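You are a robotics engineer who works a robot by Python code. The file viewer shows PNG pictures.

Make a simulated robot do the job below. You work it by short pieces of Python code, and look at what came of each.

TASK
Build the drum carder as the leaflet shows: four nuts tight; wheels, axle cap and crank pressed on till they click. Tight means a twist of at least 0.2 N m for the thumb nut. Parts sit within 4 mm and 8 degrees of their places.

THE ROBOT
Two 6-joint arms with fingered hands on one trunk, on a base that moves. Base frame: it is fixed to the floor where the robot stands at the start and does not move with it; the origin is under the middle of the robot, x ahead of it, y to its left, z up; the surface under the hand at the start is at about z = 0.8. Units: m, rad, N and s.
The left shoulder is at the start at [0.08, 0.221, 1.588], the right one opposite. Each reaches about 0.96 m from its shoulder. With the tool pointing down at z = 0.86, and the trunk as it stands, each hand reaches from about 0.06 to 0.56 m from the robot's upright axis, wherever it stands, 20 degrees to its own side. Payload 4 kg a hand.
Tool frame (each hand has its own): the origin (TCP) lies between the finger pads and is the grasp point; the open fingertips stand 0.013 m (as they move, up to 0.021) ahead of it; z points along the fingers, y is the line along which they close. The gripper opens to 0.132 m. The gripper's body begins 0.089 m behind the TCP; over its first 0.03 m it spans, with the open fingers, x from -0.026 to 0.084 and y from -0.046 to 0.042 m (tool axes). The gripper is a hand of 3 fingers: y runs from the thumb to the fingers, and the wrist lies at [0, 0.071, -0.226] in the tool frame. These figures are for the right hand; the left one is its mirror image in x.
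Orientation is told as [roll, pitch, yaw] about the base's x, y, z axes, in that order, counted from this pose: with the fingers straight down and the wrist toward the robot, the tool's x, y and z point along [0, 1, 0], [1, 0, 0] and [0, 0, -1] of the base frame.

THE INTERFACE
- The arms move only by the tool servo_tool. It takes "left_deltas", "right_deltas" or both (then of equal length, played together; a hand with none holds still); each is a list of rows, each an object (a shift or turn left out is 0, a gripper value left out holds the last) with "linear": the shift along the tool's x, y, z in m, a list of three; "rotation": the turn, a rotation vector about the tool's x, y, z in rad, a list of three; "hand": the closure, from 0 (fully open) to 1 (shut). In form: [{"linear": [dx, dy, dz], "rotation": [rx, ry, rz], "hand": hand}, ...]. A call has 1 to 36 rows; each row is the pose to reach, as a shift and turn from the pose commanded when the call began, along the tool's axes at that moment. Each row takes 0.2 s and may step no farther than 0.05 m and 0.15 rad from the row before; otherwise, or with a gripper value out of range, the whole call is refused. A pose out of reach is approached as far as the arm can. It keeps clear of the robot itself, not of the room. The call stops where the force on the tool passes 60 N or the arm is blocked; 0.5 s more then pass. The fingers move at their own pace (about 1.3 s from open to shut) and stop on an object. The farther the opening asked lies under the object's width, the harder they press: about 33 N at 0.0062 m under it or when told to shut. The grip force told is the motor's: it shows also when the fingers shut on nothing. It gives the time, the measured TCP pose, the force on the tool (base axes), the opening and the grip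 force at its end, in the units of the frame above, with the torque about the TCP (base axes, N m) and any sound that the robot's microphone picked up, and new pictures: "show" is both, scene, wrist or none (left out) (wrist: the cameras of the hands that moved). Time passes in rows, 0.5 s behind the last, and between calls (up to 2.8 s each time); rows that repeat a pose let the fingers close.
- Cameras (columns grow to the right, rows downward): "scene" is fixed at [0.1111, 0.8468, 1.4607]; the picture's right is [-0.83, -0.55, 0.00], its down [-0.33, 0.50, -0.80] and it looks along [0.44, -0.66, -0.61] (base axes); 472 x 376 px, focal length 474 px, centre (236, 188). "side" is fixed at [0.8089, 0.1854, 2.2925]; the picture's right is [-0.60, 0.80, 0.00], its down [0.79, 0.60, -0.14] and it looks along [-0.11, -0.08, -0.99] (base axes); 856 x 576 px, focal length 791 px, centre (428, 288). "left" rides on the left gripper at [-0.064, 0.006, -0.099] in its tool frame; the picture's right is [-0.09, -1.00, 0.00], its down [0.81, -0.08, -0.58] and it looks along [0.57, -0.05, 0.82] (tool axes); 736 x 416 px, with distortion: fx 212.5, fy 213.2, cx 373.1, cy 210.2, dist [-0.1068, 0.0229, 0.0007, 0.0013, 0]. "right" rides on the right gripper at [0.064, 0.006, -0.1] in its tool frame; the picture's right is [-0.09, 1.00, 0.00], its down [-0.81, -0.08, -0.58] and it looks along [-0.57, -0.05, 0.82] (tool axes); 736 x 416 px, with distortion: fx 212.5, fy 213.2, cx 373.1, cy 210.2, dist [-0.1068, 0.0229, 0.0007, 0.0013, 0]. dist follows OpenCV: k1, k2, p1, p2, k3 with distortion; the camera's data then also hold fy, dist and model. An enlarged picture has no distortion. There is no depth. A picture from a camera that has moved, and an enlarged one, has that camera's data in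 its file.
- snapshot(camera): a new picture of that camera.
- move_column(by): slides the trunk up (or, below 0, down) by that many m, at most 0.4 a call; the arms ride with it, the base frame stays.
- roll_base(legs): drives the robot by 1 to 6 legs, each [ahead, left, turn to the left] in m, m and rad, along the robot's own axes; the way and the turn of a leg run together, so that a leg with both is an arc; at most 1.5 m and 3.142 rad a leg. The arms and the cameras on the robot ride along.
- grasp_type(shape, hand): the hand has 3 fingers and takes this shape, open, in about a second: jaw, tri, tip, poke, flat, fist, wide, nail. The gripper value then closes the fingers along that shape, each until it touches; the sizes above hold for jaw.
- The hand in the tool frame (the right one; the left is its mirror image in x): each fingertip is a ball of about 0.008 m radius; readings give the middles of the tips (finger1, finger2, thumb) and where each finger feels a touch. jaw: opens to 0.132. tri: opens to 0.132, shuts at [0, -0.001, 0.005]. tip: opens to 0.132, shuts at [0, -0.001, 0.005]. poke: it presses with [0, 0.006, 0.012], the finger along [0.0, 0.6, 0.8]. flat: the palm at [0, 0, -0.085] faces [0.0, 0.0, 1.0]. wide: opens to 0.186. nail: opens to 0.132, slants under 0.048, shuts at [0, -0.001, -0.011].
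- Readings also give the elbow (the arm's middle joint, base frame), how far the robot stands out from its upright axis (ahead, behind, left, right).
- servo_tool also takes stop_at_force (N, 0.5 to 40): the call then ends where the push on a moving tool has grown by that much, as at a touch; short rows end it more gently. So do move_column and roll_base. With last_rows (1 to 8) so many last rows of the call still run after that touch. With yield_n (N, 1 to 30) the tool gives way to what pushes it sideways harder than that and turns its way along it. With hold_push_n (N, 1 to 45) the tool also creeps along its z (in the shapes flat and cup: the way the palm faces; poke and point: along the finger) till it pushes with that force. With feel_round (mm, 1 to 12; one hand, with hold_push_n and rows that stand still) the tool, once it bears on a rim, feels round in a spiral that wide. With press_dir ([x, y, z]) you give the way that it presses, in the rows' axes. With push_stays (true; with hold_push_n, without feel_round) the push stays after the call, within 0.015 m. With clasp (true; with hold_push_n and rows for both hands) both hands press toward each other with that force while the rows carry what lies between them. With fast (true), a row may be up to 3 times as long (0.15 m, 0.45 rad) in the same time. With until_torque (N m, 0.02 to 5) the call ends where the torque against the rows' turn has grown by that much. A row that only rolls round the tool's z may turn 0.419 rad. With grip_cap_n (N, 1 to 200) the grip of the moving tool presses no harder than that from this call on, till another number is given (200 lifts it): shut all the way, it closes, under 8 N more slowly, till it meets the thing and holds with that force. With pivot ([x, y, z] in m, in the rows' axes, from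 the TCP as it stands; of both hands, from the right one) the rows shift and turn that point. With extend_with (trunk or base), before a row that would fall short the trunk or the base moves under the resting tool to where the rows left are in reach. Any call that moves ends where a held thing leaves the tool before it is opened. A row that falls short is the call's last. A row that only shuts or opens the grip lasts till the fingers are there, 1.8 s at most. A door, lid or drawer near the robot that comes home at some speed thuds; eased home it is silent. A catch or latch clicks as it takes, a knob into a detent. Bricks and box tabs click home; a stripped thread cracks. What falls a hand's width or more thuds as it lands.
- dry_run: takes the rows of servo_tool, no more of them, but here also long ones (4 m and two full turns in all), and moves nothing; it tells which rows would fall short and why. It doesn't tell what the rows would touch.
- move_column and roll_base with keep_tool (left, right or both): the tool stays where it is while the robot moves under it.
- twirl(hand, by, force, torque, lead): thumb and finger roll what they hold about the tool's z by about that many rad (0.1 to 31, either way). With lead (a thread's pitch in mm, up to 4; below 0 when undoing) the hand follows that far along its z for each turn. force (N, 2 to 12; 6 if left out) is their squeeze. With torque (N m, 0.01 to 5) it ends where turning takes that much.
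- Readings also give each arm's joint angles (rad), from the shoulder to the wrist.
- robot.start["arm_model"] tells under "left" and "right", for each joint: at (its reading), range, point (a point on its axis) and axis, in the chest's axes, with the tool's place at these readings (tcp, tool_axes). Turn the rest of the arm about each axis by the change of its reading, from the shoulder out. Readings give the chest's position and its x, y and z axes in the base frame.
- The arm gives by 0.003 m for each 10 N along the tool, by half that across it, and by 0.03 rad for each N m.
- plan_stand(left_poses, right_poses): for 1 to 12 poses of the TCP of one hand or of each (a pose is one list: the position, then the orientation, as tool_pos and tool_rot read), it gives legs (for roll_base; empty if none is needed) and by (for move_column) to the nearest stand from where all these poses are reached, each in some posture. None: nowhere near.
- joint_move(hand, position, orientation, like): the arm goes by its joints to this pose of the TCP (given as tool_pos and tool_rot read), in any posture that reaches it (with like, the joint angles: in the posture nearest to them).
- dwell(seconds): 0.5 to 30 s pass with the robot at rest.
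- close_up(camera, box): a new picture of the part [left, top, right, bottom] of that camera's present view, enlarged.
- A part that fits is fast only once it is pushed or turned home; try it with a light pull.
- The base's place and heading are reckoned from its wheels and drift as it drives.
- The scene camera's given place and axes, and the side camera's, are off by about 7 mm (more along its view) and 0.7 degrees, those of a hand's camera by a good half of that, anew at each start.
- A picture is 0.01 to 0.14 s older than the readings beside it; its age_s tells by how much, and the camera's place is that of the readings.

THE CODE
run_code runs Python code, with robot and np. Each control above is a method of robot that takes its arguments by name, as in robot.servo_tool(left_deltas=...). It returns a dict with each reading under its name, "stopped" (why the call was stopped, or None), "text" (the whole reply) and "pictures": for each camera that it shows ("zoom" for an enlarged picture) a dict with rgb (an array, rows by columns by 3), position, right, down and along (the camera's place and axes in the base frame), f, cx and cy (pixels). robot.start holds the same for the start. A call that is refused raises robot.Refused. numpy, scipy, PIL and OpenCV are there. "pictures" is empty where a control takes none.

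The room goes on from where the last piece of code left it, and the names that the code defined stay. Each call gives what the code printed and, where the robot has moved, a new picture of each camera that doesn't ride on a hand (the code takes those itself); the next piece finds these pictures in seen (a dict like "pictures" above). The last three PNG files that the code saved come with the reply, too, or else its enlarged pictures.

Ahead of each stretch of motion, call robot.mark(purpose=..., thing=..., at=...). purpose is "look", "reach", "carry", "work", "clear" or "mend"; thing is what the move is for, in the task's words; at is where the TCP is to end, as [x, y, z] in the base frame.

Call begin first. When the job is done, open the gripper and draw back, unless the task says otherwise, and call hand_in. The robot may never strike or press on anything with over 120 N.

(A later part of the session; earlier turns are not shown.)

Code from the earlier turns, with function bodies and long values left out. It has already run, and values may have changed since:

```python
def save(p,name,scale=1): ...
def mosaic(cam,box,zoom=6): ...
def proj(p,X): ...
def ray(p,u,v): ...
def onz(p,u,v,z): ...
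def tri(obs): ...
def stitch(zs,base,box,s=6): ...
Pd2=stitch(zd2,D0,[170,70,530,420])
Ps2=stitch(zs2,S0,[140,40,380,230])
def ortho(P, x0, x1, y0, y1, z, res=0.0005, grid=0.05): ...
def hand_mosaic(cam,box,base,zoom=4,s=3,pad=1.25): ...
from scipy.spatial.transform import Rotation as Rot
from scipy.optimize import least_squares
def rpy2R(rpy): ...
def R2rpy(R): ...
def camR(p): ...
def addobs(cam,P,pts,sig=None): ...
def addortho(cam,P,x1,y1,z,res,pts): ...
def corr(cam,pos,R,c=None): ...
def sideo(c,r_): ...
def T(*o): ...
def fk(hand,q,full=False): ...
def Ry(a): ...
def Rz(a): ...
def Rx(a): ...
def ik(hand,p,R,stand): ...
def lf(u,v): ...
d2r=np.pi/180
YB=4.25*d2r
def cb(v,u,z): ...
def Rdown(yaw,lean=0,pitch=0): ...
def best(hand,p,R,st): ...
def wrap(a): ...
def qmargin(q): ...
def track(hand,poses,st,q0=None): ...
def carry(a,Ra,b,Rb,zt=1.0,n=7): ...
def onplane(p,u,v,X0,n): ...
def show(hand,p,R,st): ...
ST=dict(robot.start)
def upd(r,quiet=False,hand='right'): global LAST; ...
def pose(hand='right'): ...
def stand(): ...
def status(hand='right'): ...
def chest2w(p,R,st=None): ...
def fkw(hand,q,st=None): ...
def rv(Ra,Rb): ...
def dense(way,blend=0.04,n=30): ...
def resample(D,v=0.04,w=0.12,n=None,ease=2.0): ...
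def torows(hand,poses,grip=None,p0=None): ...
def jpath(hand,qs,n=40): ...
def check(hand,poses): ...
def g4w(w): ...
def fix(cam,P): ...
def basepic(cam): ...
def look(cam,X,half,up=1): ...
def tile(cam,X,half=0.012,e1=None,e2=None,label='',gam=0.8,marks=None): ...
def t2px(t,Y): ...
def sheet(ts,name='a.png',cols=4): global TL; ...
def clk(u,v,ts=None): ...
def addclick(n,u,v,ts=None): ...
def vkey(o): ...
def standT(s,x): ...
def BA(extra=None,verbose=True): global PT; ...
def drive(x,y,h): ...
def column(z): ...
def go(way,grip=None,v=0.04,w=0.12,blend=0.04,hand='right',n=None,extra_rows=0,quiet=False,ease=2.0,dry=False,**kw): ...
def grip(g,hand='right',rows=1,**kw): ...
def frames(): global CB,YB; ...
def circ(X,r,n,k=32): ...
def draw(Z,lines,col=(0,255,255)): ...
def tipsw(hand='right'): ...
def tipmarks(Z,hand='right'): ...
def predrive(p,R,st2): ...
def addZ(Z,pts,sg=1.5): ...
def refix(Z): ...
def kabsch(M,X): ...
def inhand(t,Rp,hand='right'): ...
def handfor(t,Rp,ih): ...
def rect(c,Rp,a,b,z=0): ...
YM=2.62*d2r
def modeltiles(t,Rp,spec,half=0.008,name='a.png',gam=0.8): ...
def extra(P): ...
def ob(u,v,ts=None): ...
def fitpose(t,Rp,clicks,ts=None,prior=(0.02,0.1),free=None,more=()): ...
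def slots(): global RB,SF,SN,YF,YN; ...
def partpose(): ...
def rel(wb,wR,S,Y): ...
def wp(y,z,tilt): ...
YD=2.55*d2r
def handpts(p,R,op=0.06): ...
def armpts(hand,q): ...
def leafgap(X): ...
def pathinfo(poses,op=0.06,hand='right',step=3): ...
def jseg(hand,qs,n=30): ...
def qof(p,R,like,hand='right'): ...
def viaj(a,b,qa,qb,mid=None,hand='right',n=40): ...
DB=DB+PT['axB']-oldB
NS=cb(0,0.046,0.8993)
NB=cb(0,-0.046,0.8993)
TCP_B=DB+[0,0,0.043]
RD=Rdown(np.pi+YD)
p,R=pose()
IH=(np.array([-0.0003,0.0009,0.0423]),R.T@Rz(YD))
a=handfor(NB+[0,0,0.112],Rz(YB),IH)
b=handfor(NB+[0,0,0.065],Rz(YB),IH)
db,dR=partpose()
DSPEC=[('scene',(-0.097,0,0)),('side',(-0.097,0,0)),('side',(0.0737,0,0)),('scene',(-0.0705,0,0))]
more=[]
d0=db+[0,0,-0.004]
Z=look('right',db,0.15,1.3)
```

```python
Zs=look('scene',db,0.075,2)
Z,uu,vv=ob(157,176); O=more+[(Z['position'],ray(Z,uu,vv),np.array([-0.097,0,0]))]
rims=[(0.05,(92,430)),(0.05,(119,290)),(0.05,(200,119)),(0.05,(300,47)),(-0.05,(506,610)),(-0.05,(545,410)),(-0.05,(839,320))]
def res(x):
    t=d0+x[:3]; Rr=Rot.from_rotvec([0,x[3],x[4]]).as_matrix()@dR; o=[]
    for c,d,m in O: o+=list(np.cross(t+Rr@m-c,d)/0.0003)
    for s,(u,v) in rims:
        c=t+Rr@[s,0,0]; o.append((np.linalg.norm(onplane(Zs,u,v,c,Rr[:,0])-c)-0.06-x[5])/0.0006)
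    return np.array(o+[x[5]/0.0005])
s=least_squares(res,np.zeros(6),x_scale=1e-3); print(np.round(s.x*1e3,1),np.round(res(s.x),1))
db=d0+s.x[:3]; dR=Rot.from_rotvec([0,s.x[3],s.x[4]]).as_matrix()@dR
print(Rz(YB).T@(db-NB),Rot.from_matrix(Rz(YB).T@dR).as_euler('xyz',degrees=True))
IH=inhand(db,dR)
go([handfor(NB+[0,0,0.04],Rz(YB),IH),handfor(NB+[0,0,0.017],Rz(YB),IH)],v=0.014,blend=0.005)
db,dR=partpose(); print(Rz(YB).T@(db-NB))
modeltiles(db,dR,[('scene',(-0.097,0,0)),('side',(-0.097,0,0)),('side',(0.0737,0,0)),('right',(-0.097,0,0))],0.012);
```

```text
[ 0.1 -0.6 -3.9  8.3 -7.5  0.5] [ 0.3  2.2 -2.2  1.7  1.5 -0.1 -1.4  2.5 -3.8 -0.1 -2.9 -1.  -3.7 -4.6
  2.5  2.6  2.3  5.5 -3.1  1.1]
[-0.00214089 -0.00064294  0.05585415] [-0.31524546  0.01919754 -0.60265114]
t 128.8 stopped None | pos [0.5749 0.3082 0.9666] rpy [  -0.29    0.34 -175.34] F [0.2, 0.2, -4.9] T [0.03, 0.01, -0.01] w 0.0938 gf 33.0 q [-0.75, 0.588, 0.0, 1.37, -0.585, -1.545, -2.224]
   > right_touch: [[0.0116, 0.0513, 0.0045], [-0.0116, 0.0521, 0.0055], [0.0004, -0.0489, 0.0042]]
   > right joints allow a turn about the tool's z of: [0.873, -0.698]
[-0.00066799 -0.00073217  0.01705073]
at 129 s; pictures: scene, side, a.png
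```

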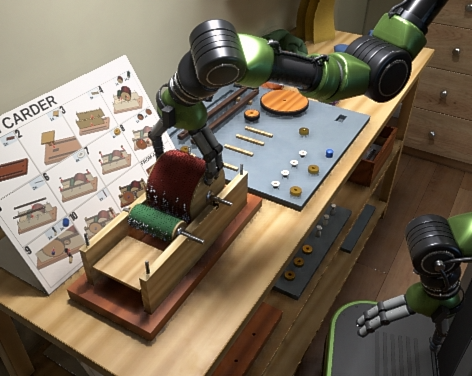

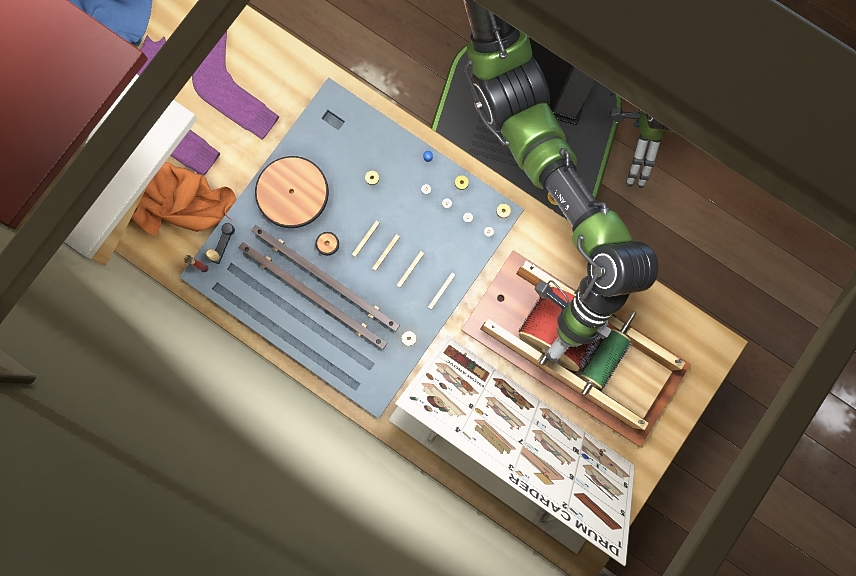

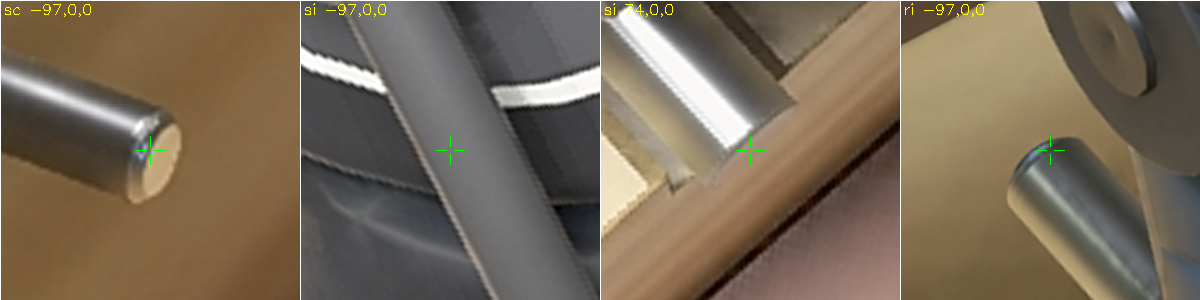

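```python
poses=[handfor(NB+[0,0,z],Rz(YB),IH) for z in(0.013,0.009,0.006,0.003,0.0,-0.002)]
upd(robot.servo_tool(right_deltas=torows('right',poses),stop_at_force=8))
db,dR=partpose(); print(Rz(YB).T@(db-NB))
modeltiles(NB,Rz(YB),[('scene',(-0.097,0,0)),('side',(-0.097,0,0)),('side',(0.0737,0,0)),('right',(-0.097,0,0))],0.012);
```

```text
t 130.4 stopped None | pos [0.5762 0.3092 0.9489] rpy [ 0.0000e+00 -1.1000e-01 -1.7602e+02] F [0.5, -0.2, -1.7] T [0.0, 0.21, 0.03] w 0.0938 gf 33.5 q [-0.749, 0.586, 0.0, 1.321, -0.585, -1.513, -2.192]
   > right_touch: [[0.0109, 0.051, 0.0056], [-0.0115, 0.0508, 0.0048], [0.0004, -0.0492, 0.0034]]
   > right joints allow a turn about the tool's z of: [1.047, -0.698]
[ 2.86009938e-04 -5.39803606e-05 -6.42996684e-04]
at 130 s; pictures: scene, side, a.png
```

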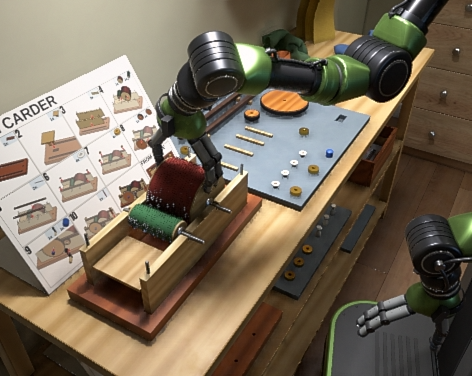

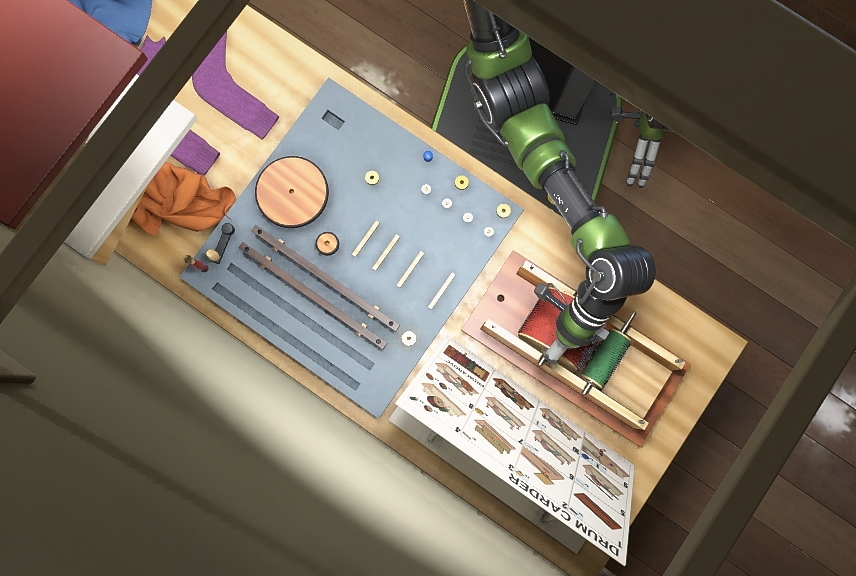

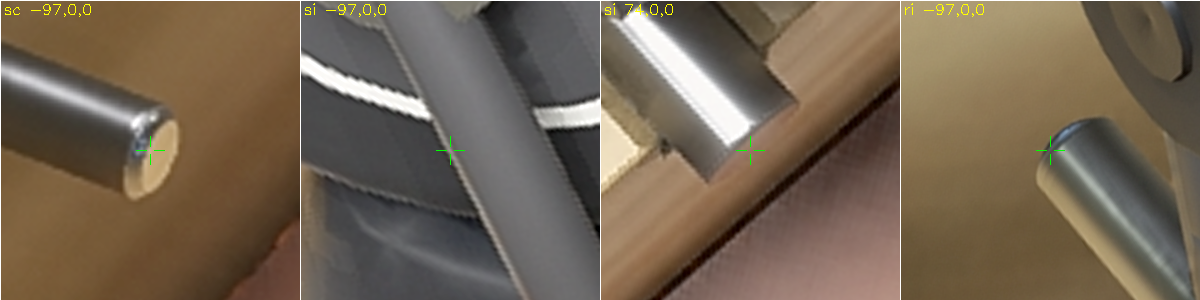

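```python
p,R=pose()
upd(robot.servo_tool(right_deltas=torows('right',[(p+[0,0,-0.002],R)]*2)))
robot.mark(purpose='clear',thing='big drum',at=[0.60,0.22,1.02])
grip(g4w(0.115))
p,R=pose()
go([(p+[0,0,0.05],R),([0.62,0.17,1.02],RD)],blend=0.03,grip=lambda i,n:g4w(0.115 if i<3 else 0.06))
Df=fix('side',Pd2); Sf=fix('scene',Ps2)
print('block',T((Sf,591,350),sideo(986,423)),T((Sf,663,371),sideo(989,525)),T((Sf,332,550),sideo(429,444)))
RN=(PT['railN_L']+PT['railN_R'])/2; RF=(PT['railF_L']+PT['railF_R'])/2
for a,b in[('railN_L','railN_R'),('railF_L','railF_R')]: e=PT[a]-PT[b]; print((PT[a]+PT[b])/2,np.degrees(np.arctan2(-e[0],e[1])),np.linalg.norm(e))
um=Rz(YM)[:,1]; vm=Rz(YM)[:,0]
ts=[tile('scene',RN+um*0.1646+[0,0,-0.006],0.012,e1=-vm,e2=np.array([0,0,-1.]),label='rail end'),tile('scene',RN+um*0.11-vm*0.0115+[0,0,-0.006],0.015,e1=-um,e2=np.array([0,0,-1.]),label='block side'),tile('side',RN+um*0.11+[0,0,-0.005],0.015,e1=-um,e2=-vm,label='block'),tile('side',RF+um*0.11+[0,0,-0.005],0.015,e1=-um,e2=-vm,label='block')]
ts+=[tile(c,X+Rz(YB)@[m,0,0],0.010,e1='v',label=c) for X in(NB,) for c,m in[('scene',-0.097),('side',-0.097),('side',0.0737)]]+[tile('scene',NS+Rz(YB)@[-0.097,0,0],0.010,e1='v',label='small')]
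sheet(ts);
```

```text
t 130.9 stopped None | pos [0.5754 0.3101 0.9489] rpy [-1.1000e-01 -4.0000e-01 -1.7597e+02] F [1.1, 0.5, 1.7] T [-0.04, 0.42, 0.03] w 0.0937 gf 33.0 q [-0.747, 0.588, 0.0, 1.318, -0.579, -1.513, -2.194]
   > right_touch: [[0.0121, 0.0511, 0.005], [-0.0129, 0.0508, 0.0046], [-0.0001, -0.0496, 0.005]]
   > right joints allow a turn about the tool's z of: [1.047, -0.698]
t 132.9 stopped None | pos [0.5759 0.3097 0.949 ] rpy [ 1.1000e-01 -9.2000e-01 -1.7591e+02] F [-0.7, -0.8, -0.9] T [0.0, 0.04, 0.0] w 0.1154 gf 0.1 q [-0.744, 0.592, 0.0, 1.312, -0.572, -1.517, -2.197]
   > right joints allow a turn about the tool's z of: [1.047, -0.698]
   tips [[0.0125, 0.065, 0.006], [-0.0124, 0.0639, 0.0061], [-0.0002, -0.0676, 0.0037]]
  IK: lim margin 0.30, maxstep 0.13, end q [-0.54  0.43  0.    1.8  -0.51 -1.71 -2.5 ] min|q6| 1.53
t 135.3 stopped None | pos [0.6182 0.169  1.0165] rpy [ 1.100e-01  1.090e+00 -1.774e+02] F [0.1, -0.5, 0.0] T [0.01, -0.01, -0.03] w 0.054 gf 0.1 q [-0.546, 0.412, 0.0, 1.826, -0.522, -1.698, -2.498]
   > right joints allow a turn about the tool's z of: [0.698, -0.524]
block (array([ 0.7891, -0.1982,  0.8298]), array([0.0003, 0.0003])) (array([ 0.749 , -0.1998,  0.8295]), array([0.0003, 0.0003])) (array([0.7788, 0.0206, 0.8296]), array([0.0001, 0.0001]))
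[ 0.75339413 -0.09099686  0.84226762] 2.6045973268025366 0.299887599078538
[ 0.79334741 -0.08936246  0.84225397] 2.5688034582830706 0.29996825073283195
at 135 s; pictures: scene, side, a.png
```

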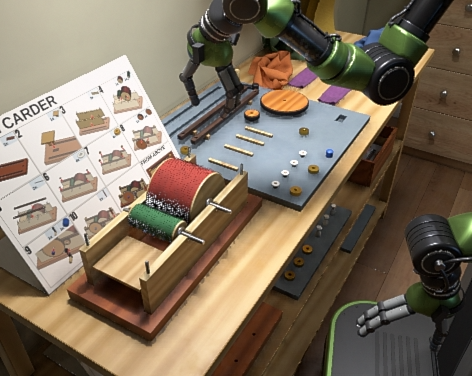

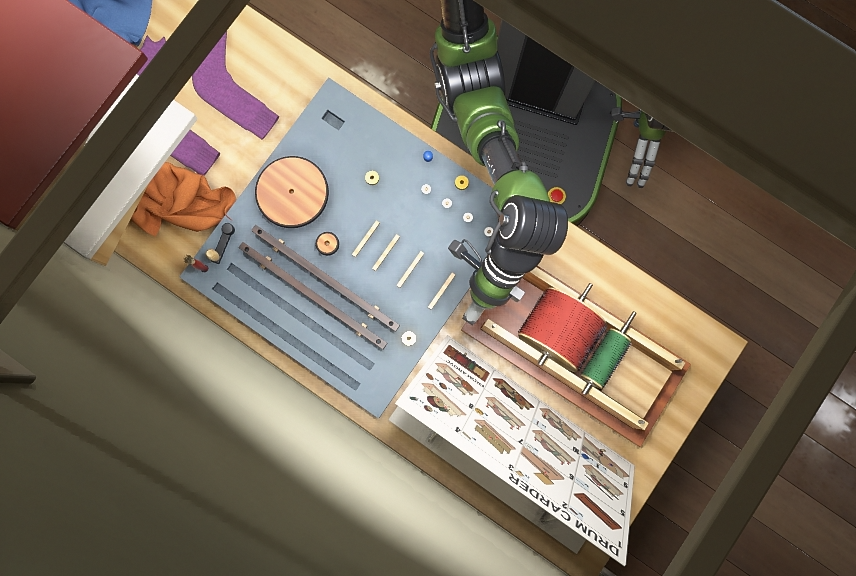

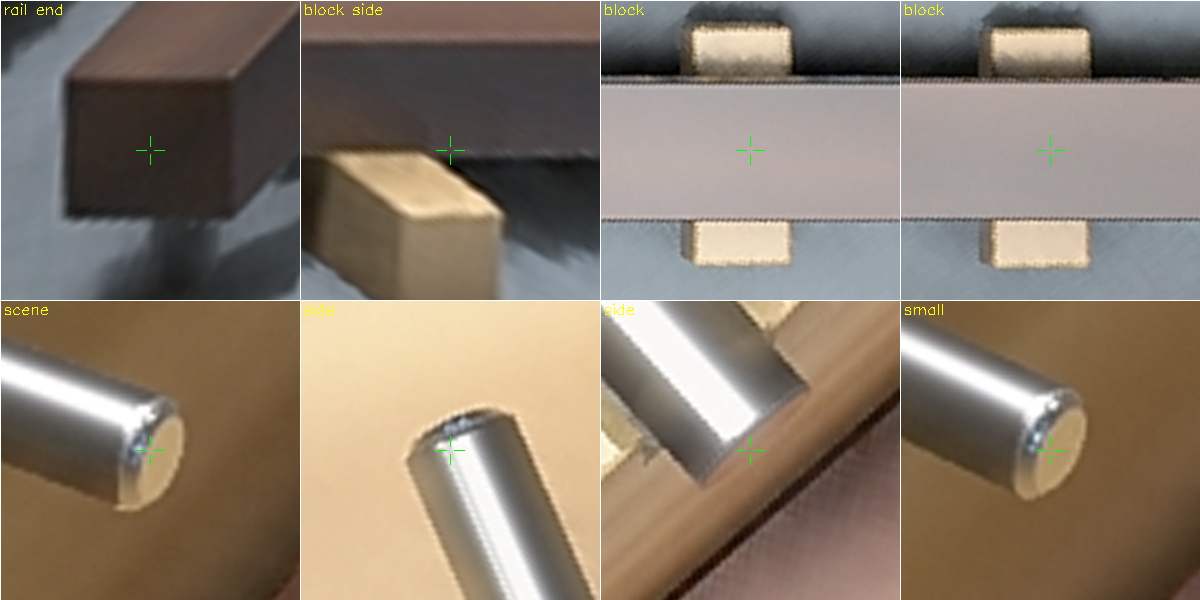

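```python
R_ST=(0.092,0.06,stand()[2],stand()[3])
RR=Rdown(np.pi+YM,0,-1.5*d2r); RRB=Rdown(np.pi+YB,0,-1.5*d2r)
GN=RN+um*0.085+[0,0,-0.001]; GF=RF+um*0.092
for n,X,Rr in[('rN',GN,RR),('rNup',GN+[0,0,.1],RR),('rF',GF,RR),('rFup',GF+[0,0,.1],RR),('pN',cb(-.0619,.085,.915),RRB),('pF',cb(.0619,.092,.915),RRB)]:
    q,m,d=best('right',X,Rr,R_ST); print(' %s %.2f/%.3f'%(n,m,d),end='')
print()
robot.mark(purpose='reach',thing='rail',at=[float(x) for x in GN])
drive(*R_ST[:3])
go([([0.69,0.06,1.0],RR),(GN+[0,0,0.10],RR),(GN+[0,0,0.032],RR)],grip=lambda i,n:g4w(0.054-0.031*min(1,(i+1)/6)),blend=[0.06,0.04],ease=3)
nm=['railN_L','railF_L','nutA','W1','W4','nutC','bFR','hole']
sheet([tile('right',PT[n],0.012,label=n) for n in nm]);
```

```text
rN 0.07/0.557 rNup 0.04/0.506 rF 0.08/0.590 rFup 0.04/0.542 pN 0.50/0.634 pF 0.72/0.695
t 137.2 stopped None | pos [0.6151 0.2598 1.0172] rpy [   0.      1.09 -177.4 ] F [0.1, -0.1, -0.1] T [-0.02, -0.01, 0.0] w 0.0597 gf 0.1 q [-0.546, 0.412, 0.0, 1.824, -0.524, -1.698, -2.498]
stand [0.0916 0.0603 0.3568 1.3908]
  IK: lim margin 0.05, maxstep 0.10, end q [ 0.11  0.21  0.    1.66 -0.13 -1.22 -2.94] min|q6| 1.22
t 140.8 stopped None | pos [ 0.7502 -0.0051  0.8724] rpy [-1.700e-01 -1.660e+00 -1.774e+02] F [-1.2, -0.1, -0.3] T [0.01, 0.01, -0.02] w 0.0239 gf 0.1 q [0.113, 0.213, 0.0, 1.672, -0.126, -1.229, -2.941]
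   > right joints allow a turn about the tool's z of: [1.571, 0.0]
at 141 s; pictures: scene, side, a.png
```

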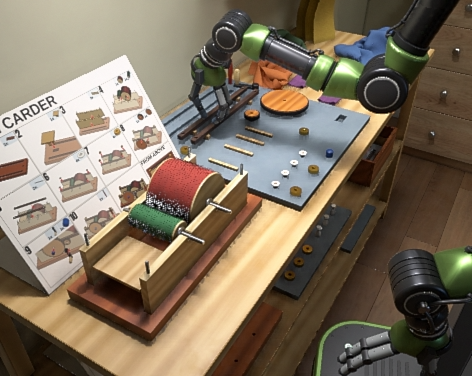

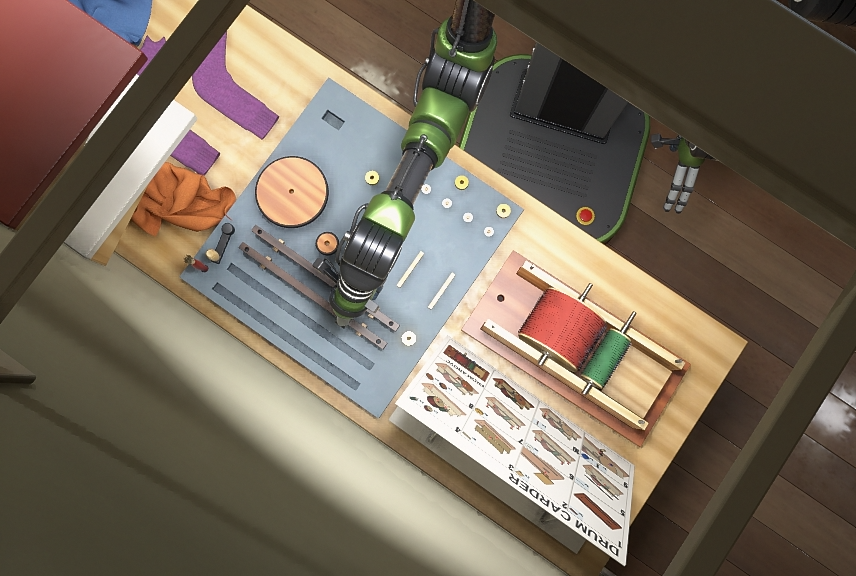

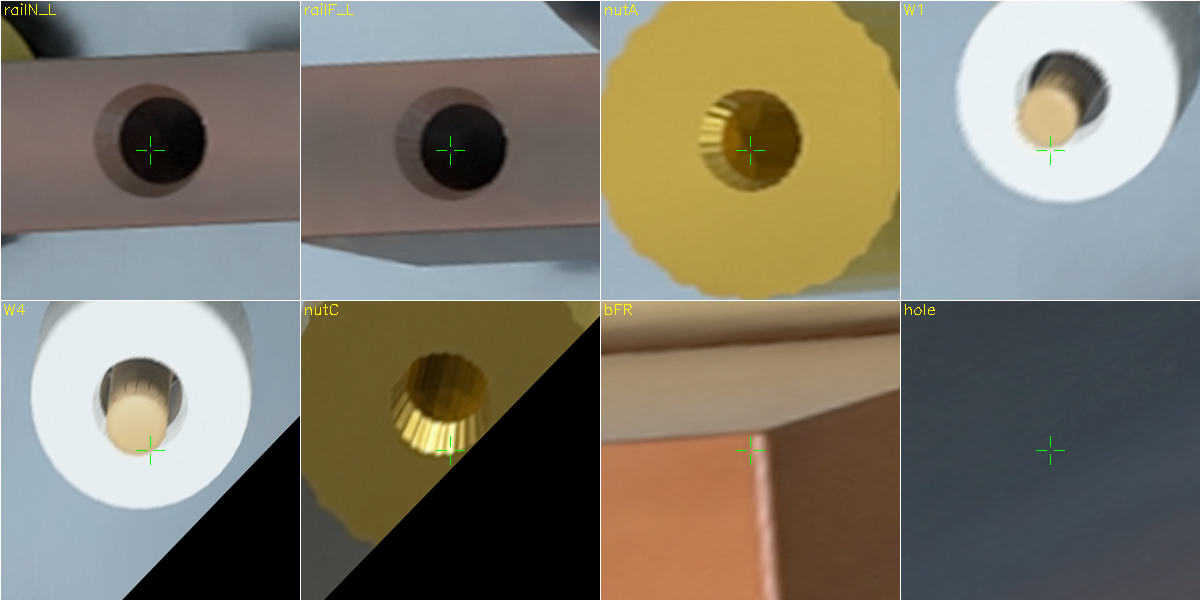

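```python
for n,u,v in[('railN_L',150,140),('railF_L',451,143),('nutA',750,140),('W1',1049,118),('W4',137,424),('nutC',440,404),('bFR',760,432)]: addclick(n,u,v)
BA(extra); frames(); slots()
RN=(PT['railN_L']+PT['railN_R'])/2; RF=(PT['railF_L']+PT['railF_R'])/2
GN=RN+um*0.085+[0,0,-0.0007]; GF=RF+um*0.092+[0,0,0.0003]; print(GN)
go([(GN+[0,0,0.016],RR),(GN,RR)],v=0.010,blend=0.004)
grip(1.0,grip_cap_n=28)
assert 0.005<ST['right_grip_width']<0.016
p,R=pose(); IH=inhand(RN,Rz(YM)); print(IH[0])
robot.mark(purpose='carry',thing='rail',at=[float(x) for x in cb(-.0619,.085,.916)])
RW=Rz(YB)@Rx(-1*d2r)
a=handfor(cb(-0.0619,0,0.995),RW,IH); b=handfor(cb(-0.0619,0,0.965),RW,IH)
go([(p+[0,0,0.03],R),(p+[-0.08,0.05,0.11],R),([0.53,0.2,1.0],a[1]),a,b],blend=[0.012,0.05,0.08,0.015],v=0.033,ease=3)
rb,rR=partpose()
RSPEC=[('scene',(0,.15,0)),('scene',(0,-.15,0)),('side',(0,.15,0)),('side',(0,-.15,0)),('scene',(-.0068,.1646,0)),('scene',(-.0068,.1646,-.011)),('scene',(.0068,.1646,0)),('right',(0,.15,0))]
modeltiles(rb,rR,RSPEC,0.016);
```

```text
scene [ 1.8  1.4  0.6 -4.7  2.  -4.1] +- [2.7 1.4 1.6 1.  1.9 1.7]
side [ 2.3  2.8  1.4 -4.8  0.8 -8.3] +- [2.9 2.4 1.6 1.6 1.9 2.2]
left [ 0.1 -2.7 -5.2 -3.7 -1.4  7.6] +- [1.3 1.2 0.9 2.3 3.  2.8]
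right [-2.   2.9 -5.2  0.8 -0.9  3. ] +- [0.6 0.7 0.7 1.1 1.6 2. ]
views [[-0.0, 0.1, -0.2, -0.6, -0.6, -0.4], [0.1, 0.1, -0.2, 0.0, 0.2, 1.2], [0.0, 0.2, -0.3, -0.3, 0.9, 0.6], [0.0, -0.4, 0.8, 1.6, -0.6, -0.4]]
stand 6 [-0.9 -0.9 16.3] +- [1.  1.6 2.3]
rms 0.55 worst [('scene', 'studNL', np.float64(1.7)), ('scene', 'sN_RF', np.float64(1.6)), ('side', 'sF_LN', np.float64(1.3)), ('right', 'hub', np.float64(1.2))]
shift base [0.  0.2 0.1] mat [ 0. -0. -0.]
base [0.5717 0.355  0.8246] 4.148584006879328
slots [0.5097409  0.35056629 0.82475663] [0.63343368 0.35931686 0.82465003] 4.143515614790364 4.166331814605577 0.3317960663034635
[ 0.74956858 -0.00607398  0.84161204]
t 142.4 stopped None | pos [ 0.7486 -0.0056  0.8426] rpy [   0.34   -1.49 -177.09] F [-0.4, -0.8, -0.2] T [0.0, 0.01, -0.03] w 0.0239 gf 0.0 q [0.108, 0.201, 0.0, 1.597, -0.141, -1.141, -2.925]
   > right joints allow a turn about the tool's z of: [1.745, 0.0]
t 143.7 stopped None | pos [ 0.7487 -0.0056  0.8422] rpy [   0.34   -1.49 -177.09] F [0.1, 0.0, 1.0] T [0.0, -0.02, -0.03] w 0.011 gf 27.9 q [0.108, 0.201, 0.0, 1.597, -0.141, -1.14, -2.925]
   > right_touch: [[0.0113, 0.0077, 0.0046], [-0.0125, 0.0081, 0.0037], [0.0003, -0.0058, 0.0031]]
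   > right joints allow a turn about the tool's z of: [1.745, 0.0]
   tips [[0.0121, 0.0123, 0.0042], [-0.0127, 0.0127, 0.0047], [0.0, -0.0115, 0.0028]]
[ 0.08546566 -0.0003727   0.00039103]
  IK: lim margin 0.07, maxstep 0.13, end q [-0.87  0.64  0.    1.27 -0.62 -1.61 -2.11] min|q6| 1.15
t 149.5 stopped None | pos [0.505  0.4352 0.9637] rpy [   0.92   -1.38 -176.05] F [0.0, 0.7, -0.4] T [0.05, 0.0, -0.01] w 0.0114 gf 27.9 q [-0.873, 0.635, 0.0, 1.286, -0.616, -1.618, -2.114]
   > right_touch: [[0.0116, 0.0074, 0.004], [-0.0114, 0.0065, 0.004], [0.0002, -0.0069, 0.0022]]
   > right joints allow a turn about the tool's z of: [0.698, -0.873]
at 150 s; pictures: scene, side, a.png
```

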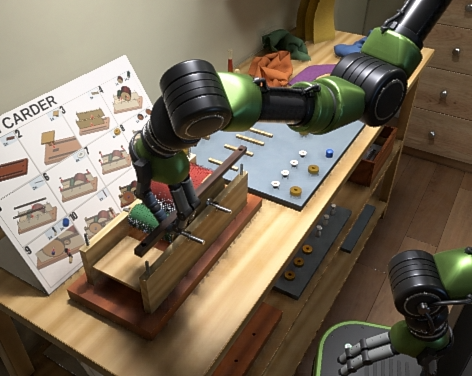

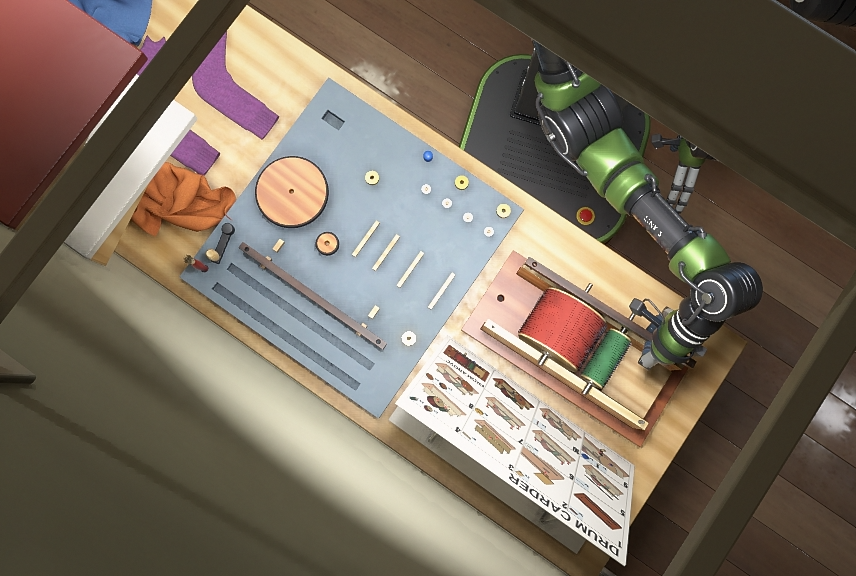

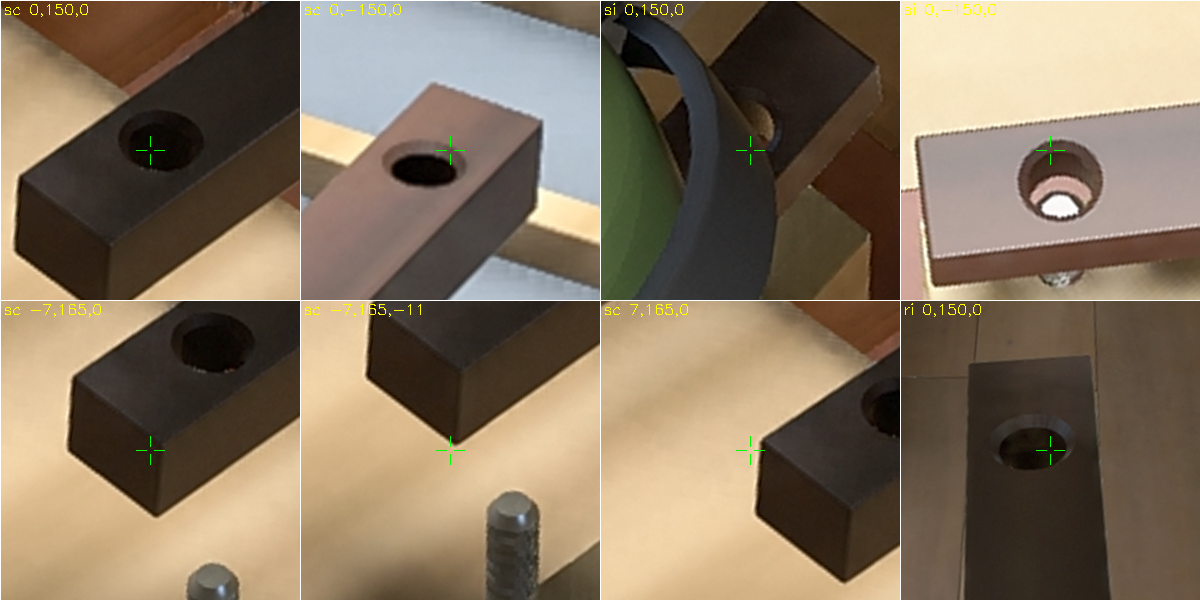

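```python
rb,rR=fitpose(rb,rR,[(161,140),(424,165),(741,129),(1060,181),(161,445),(457,445),(762,441),(1032,442)])
IH=inhand(rb,rR); print(Rz(YB).T@(rb-cb(-0.0619,0,0.916)))
STUD={n:cb(v,u,0.930) for n,v,u in[('NL',-.0619,.15),('NR',-.0619,-.15),('FL',.0619,.15),('FR',.0619,-.15)]}
sheet([tile(c,STUD[n],0.006,e1='v',label=c+n) for c in('scene','side') for n in STUD]+[tile('right',STUD[n],0.006,e1='v',label='right'+n) for n in('NL','FL')]);
```

```text
fit d(mm) [ 0.6  0.3 -0.3] rot(deg) [ 0.34 -2.95  0.39] res mm [0.5 0.1 0.4 0.5 0.2 0.  0.2 0.9] free 0.0
[ 0.00191682 -0.00039924  0.04836217]
at 150 s; pictures: a.png
```

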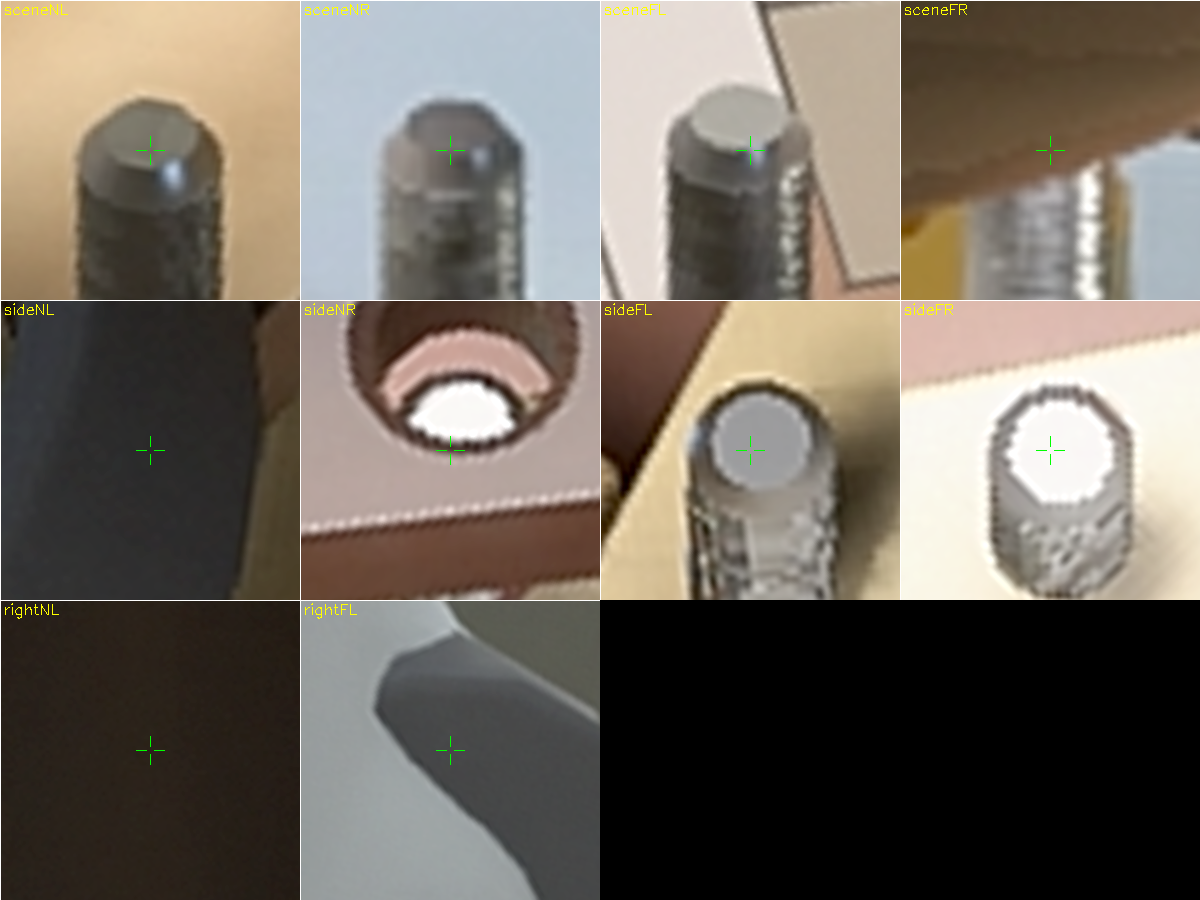

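```python
STUD={n:cb(v,u,0.931) for n,v,u in[('NL',-.0619,.15),('NR',-.0619,-.15),('FL',.0621,.1503),('FR',.0621,-.1497)]}
def railrel(rb,rR,s):
    print('holes(bottom) vs stud tips mm',[np.round(Rz(YB).T@(rb+rR@[0,u,-0.011]-STUD[s+n])*1e3,1).tolist() for n,u in(('L',.15),('R',-.15))],'rot',np.round(Rot.from_matrix(Rz(YB).T@rR).as_euler('xyz',degrees=True),2))
def railat(s,dzl,dzr,dv=0,du=0):
    c=(STUD[s+'L']+STUD[s+'R'])/2+[0,0,0.011+(dzl+dzr)/2]+Rz(YB)@[dv,du,0]
    return handfor(c,Rz(YB)@Rx((dzl-dzr)/0.3),IH)
go([railat('N',0.003,0.005)],v=0.008,w=0.02,extra_rows=1)
rb,rR=partpose(); railrel(rb,rR,'N')
modeltiles(rb,rR,RSPEC,0.010,gam=0.6);
```

```text
t 151.0 stopped None | pos [0.5035 0.4362 0.9451] rpy [   1.95   -4.24 -176.34] F [-0.1, 0.5, -0.3] T [0.04, 0.0, 0.01] w 0.0117 gf 28.1 q [-0.859, 0.649, 0.0, 1.213, -0.576, -1.599, -2.094]
   > right_touch: [[0.0118, 0.0078, 0.0047], [-0.0122, 0.0065, 0.0036], [0.0004, -0.0071, 0.0036]]
   > right joints allow a turn about the tool's z of: [0.873, -0.873]
holes(bottom) vs stud tips mm [[-0.3, 0.6, 3.5], [0.7, 0.6, 7.0]] rot [-0.66 -0.08  0.18]
at 151 s; pictures: scene, side, a.png
```

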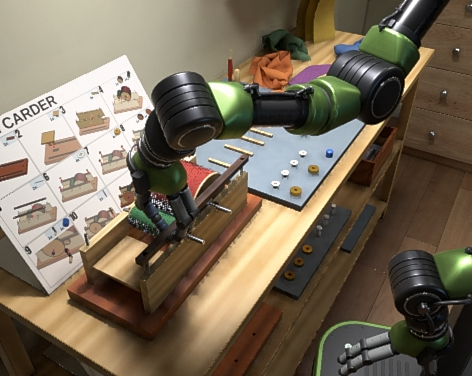

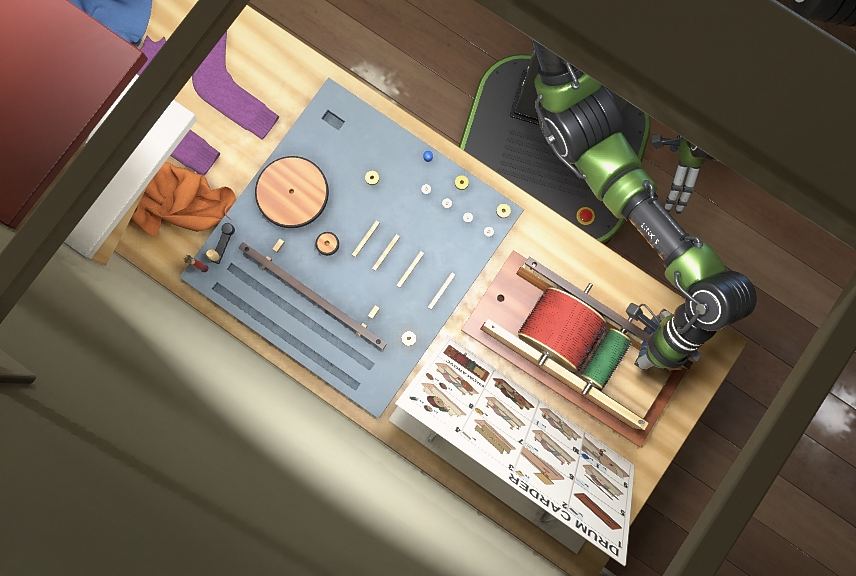

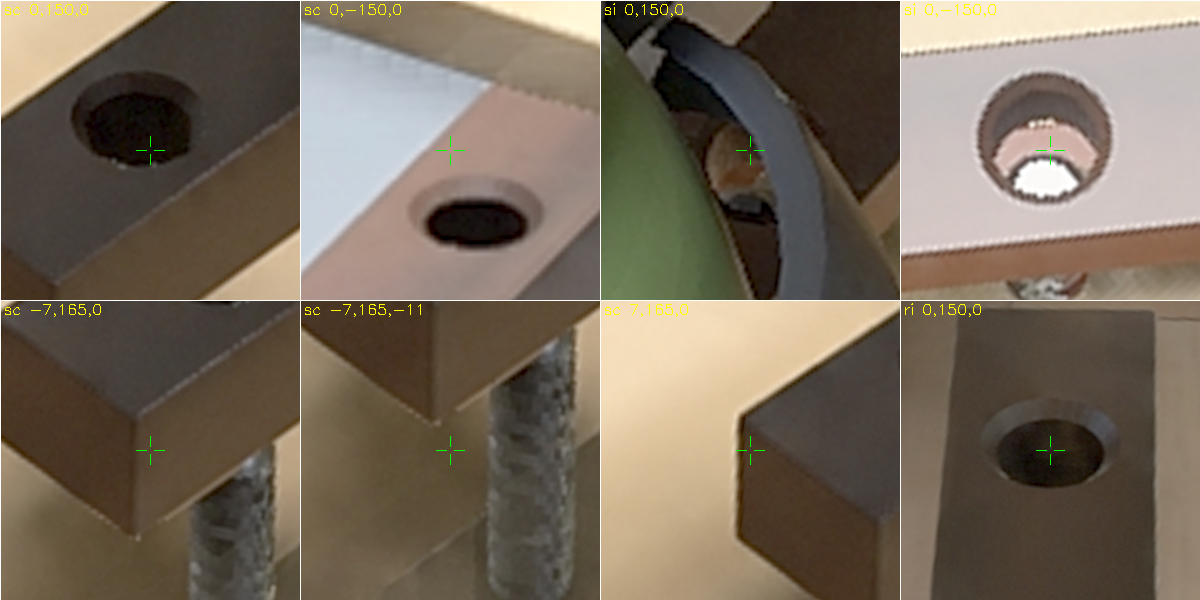

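```python
rb,rR=fitpose(rb,rR,[(137,118),(476,210),(1045,138),(138,420),(437,423),(741,414),(1050,443)])
IH=inhand(rb,rR); railrel(rb,rR,'N')
poses=[railat('N',a,b) for a,b in[(0.003,0.002),(0.001,0.001),(-0.001,-0.001),(-0.004,-0.004),(-0.008,-0.008)]]
upd(robot.servo_tool(right_deltas=torows('right',poses),stop_at_force=4))
rb,rR=partpose(); railrel(rb,rR,'N')
modeltiles(rb,rR,[RSPEC[i] for i in(0,1,3,7)],0.012,gam=0.6);
```

```text
fit d(mm) [-0.4 -0.3 -1.4] rot(deg) [ 0.5  -1.35 -0.35] res mm [0.6 0.  0.2 0.3 0.1 0.3 1.1] free 0.0
holes(bottom) vs stud tips mm [[0.9, 0.5, 5.2], [-0.9, 0.5, 2.5]] rot [ 0.5  -1.35 -0.35]
t 152.6 stopped None | pos [0.5036 0.4366 0.9335] rpy [   2.41   -5.79 -176.05] F [-0.3, 0.0, -0.9] T [0.04, 0.02, -0.04] w 0.0116 gf 28.1 q [-0.852, 0.658, 0.0, 1.166, -0.553, -1.578, -2.091]
   > right_touch: [[0.0118, 0.0072, 0.0046], [-0.0119, 0.0068, 0.0039], [0.0002, -0.0075, 0.0037]]
   > right joints allow a turn about the tool's z of: [1.222, -0.873]
holes(bottom) vs stud tips mm [[0.4, 0.8, -7.0], [0.3, 0.8, -7.2]] rot [ 0.05  0.19 -0.02]
at 153 s; pictures: scene, side, a.png
```

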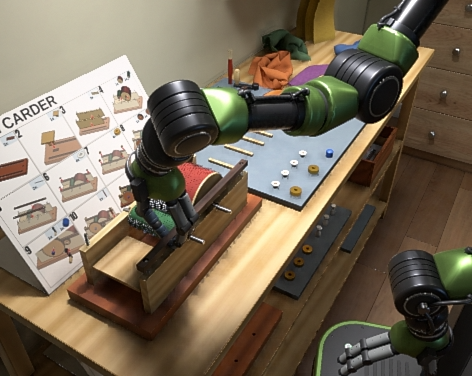

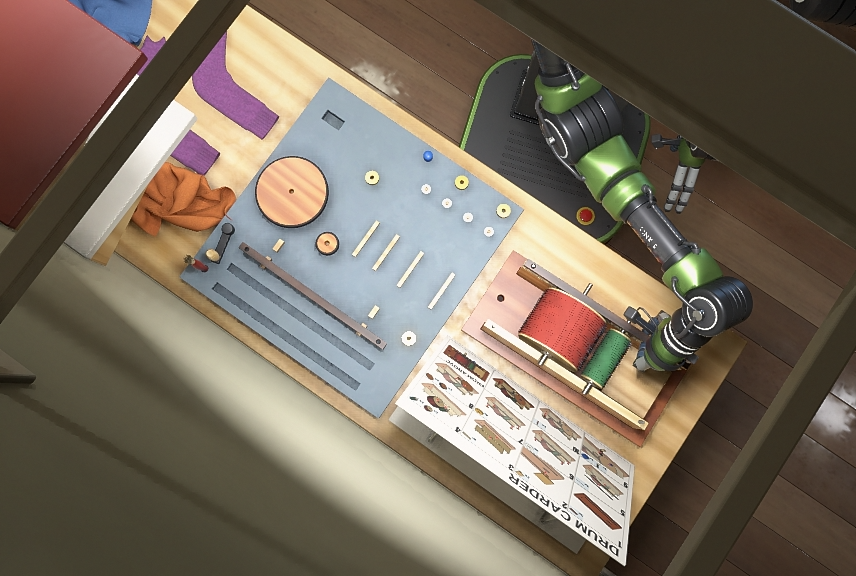

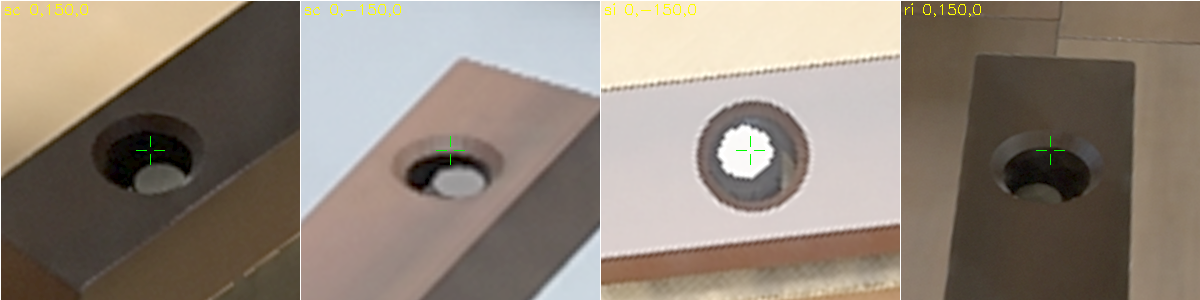

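```python
p,R=pose()
poses=[(p+[0,0,-d],R) for d in(0.004,0.009,0.013,0.016,0.0185,0.020)]
upd(robot.servo_tool(right_deltas=torows('right',poses),stop_at_force=5))
rb,rR=partpose(); railrel(rb,rR,'N')
assert rb[2]<0.9195
robot.mark(purpose='clear',thing='rail',at=[0.505,0.43,0.99])
grip(g4w(0.024))
p,R=pose()
robot.mark(purpose='reach',thing='rail',at=[float(x) for x in GF])
RR=Rdown(np.pi+YM,0,-1*d2r)
go([(p+[0,0,0.085],R),([0.62,0.16,1.0],RR),([0.72,0.05,0.97],RR),(GF+[0,0,0.09],RR),(GF+[0,0,0.028],RR)],blend=[0.04,0.08,0.05,0.035],ease=3)
ts=[tile('scene',cb(-0.0619,u,0.916),0.012,e1='v',label='seat',gam=0.6) for u in(0.15,-0.15)]+[tile('right',PT[n],0.012,label=n) for n in('railF_L','nutA')]
sheet(ts);
```

```text
t 154.7 stopped stopped in row 6 (right hand): the force on the tool changed by as much as was asked; the commanded pose now lies on the row's line, as far along as the tool got | pos [0.5033 0.4355 0.9155] rpy [   2.41   -5.67 -176.05] F [-0.9, -0.3, 0.8] T [0.02, -0.01, 0.06] w 0.0115 gf 28.4 q [-0.852, 0.651, 0.0, 1.129, -0.553, -1.541, -2.066]
   > right_touch: [[0.0122, 0.007, 0.0035], [-0.0117, 0.0063, 0.0037], [-0.0001, -0.0067, 0.0025]]
   > right joints allow a turn about the tool's z of: [1.047, -0.873]
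   > stopped in row 6 (right hand): the force on the tool changed by as much as was asked; the commanded pose now lies on the row's line, as far along as the tool got
holes(bottom) vs stud tips mm [[0.0, -0.3, -25.0], [-0.1, -0.3, -25.2]] rot [ 0.05  0.08 -0.02]
t 156.0 stopped None | pos [0.504  0.4369 0.9155] rpy [   2.41   -5.79 -176.05] F [0.2, 0.6, -0.4] T [-0.01, 0.02, -0.02] w 0.0234 gf 0.0 q [-0.852, 0.651, 0.0, 1.127, -0.553, -1.539, -2.066]
   > right joints allow a turn about the tool's z of: [1.047, -0.873]
   tips [[0.0117, 0.0192, 0.005], [-0.0121, 0.0202, 0.0054], [0.0007, -0.0209, 0.0044]]
  IK: lim margin 0.06, maxstep 0.14, end q [ 0.11  0.32  0.    1.51 -0.14 -1.17 -2.93] min|q6| 1.17
t 161.2 stopped None | pos [0.791 0.002 0.87 ] rpy [ 1.7000e-01 -1.0300e+00 -1.7703e+02] F [0.1, 0.6, -0.2] T [-0.02, 0.0, 0.03] w 0.0228 gf 0.2 q [0.113, 0.319, 0.0, 1.517, -0.134, -1.168, -2.939]
   > right joints allow a turn about the tool's z of: [1.745, 0.0]
at 161 s; pictures: scene, side, a.png
```

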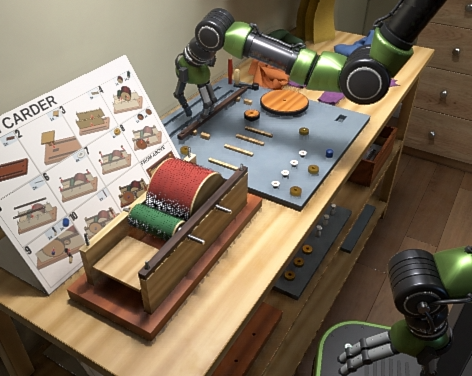

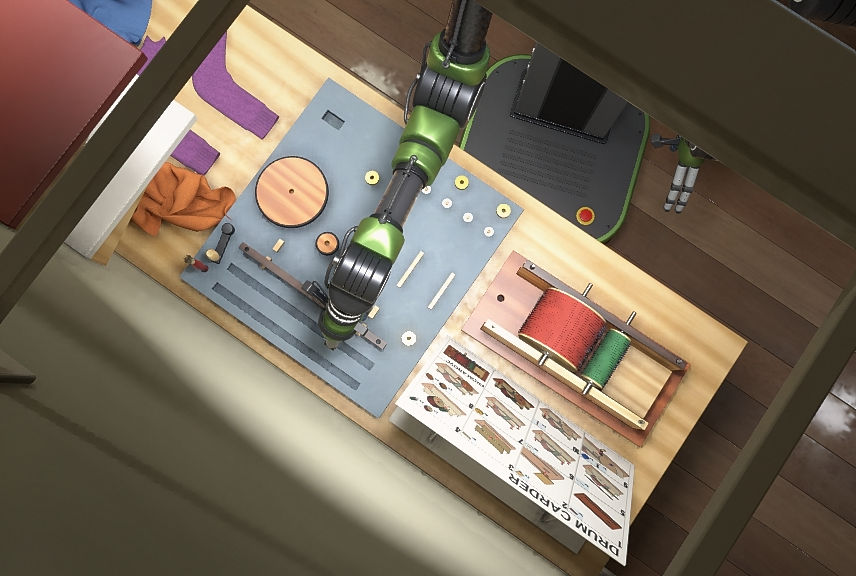

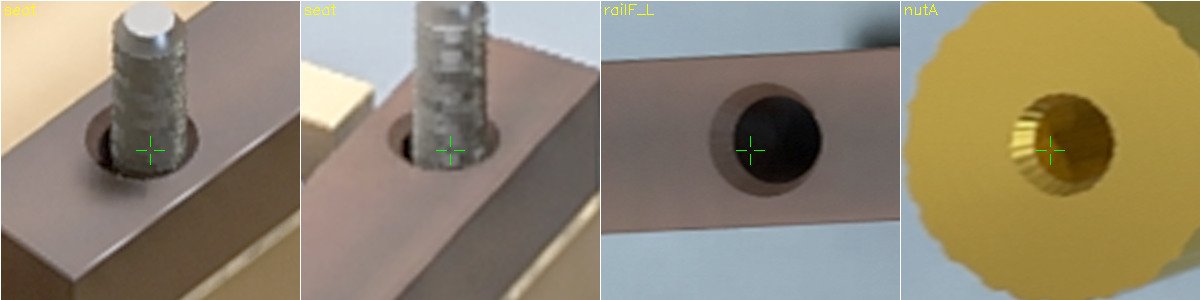

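```python
RR=Rdown(np.pi+YM,0,-3*d2r); G=GF+[0.0006,-0.0005,-0.001]
go([(G+[0,0,0.016],RR),(G,RR)],v=0.010,blend=0.004)
grip(1.0,grip_cap_n=28)
assert 0.005<ST['right_grip_width']<0.016
p,R=pose(); IH=inhand(RF+[0.0006,0,0],Rz(YM)@Rx(1.5*d2r)); print(IH[0]); IH=(IH[0]+[0,0,0.0022],IH[1])
robot.mark(purpose='carry',thing='rail',at=[float(x) for x in cb(.0619,.092,.916)])
a=railat('F',0.065,0.068,0.002); b=railat('F',0.012,0.014,0.001)
go([(p+[0,0,0.03],R),(p+[-0.08,0.04,0.14],R),([0.645,0.22,1.015],a[1]),a,b],blend=[0.012,0.05,0.08,0.025],v=0.033,ease=3)
rb,rR=partpose(); railrel(rb,rR,'F')
modeltiles(rb,rR,RSPEC,0.014,gam=0.6);
```

```text
t 162.8 stopped None | pos [0.7875 0.0018 0.8412] rpy [  -0.23   -2.81 -177.72] F [0.8, 0.4, -0.2] T [0.02, 0.01, 0.0] w 0.0228 gf 0.2 q [0.115, 0.323, 0.0, 1.435, -0.133, -1.119, -2.918]
   > right joints allow a turn about the tool's z of: [2.094, 0.0]
t 164.1 stopped None | pos [0.7873 0.0017 0.8408] rpy [  -0.23   -2.81 -177.72] F [-0.4, 0.0, 0.5] T [0.02, -0.02, -0.02] w 0.0104 gf 27.7 q [0.115, 0.321, 0.0, 1.435, -0.133, -1.119, -2.918]
   > right_touch: [[0.0109, 0.0081, 0.0041], [-0.0124, 0.0079, 0.0047], [0.0002, -0.006, 0.0031]]
   > right joints allow a turn about the tool's z of: [2.094, 0.0]
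   tips [[0.0125, 0.0136, 0.0052], [-0.0121, 0.012, 0.0052], [-0.0002, -0.0113, 0.0024]]
[ 0.0912154  -0.00298132 -0.00203809]
  IK: lim margin 0.07, maxstep 0.18, end q [-0.7   0.88  0.    0.79 -0.56 -1.35 -2.12] min|q6| 1.13
t 170.0 stopped None | pos [0.6267 0.4514 0.9542] rpy [   1.66   -2.98 -176.17] F [-0.6, -0.6, -0.9] T [0.02, 0.0, 0.02] w 0.0098 gf 27.8 q [-0.7, 0.88, 0.0, 0.817, -0.557, -1.358, -2.135]
   > right_touch: [[0.0107, 0.0083, 0.0042], [-0.0119, 0.0083, 0.0036], [-0.0003, -0.0057, 0.0041]]
   > right joints allow a turn about the tool's z of: [0.349, -0.698]
holes(bottom) vs stud tips mm [[2.0, 0.6, 13.5], [2.6, 0.6, 15.5]] rot [-0.39  0.18  0.11]
at 170 s; pictures: scene, side, a.png
```

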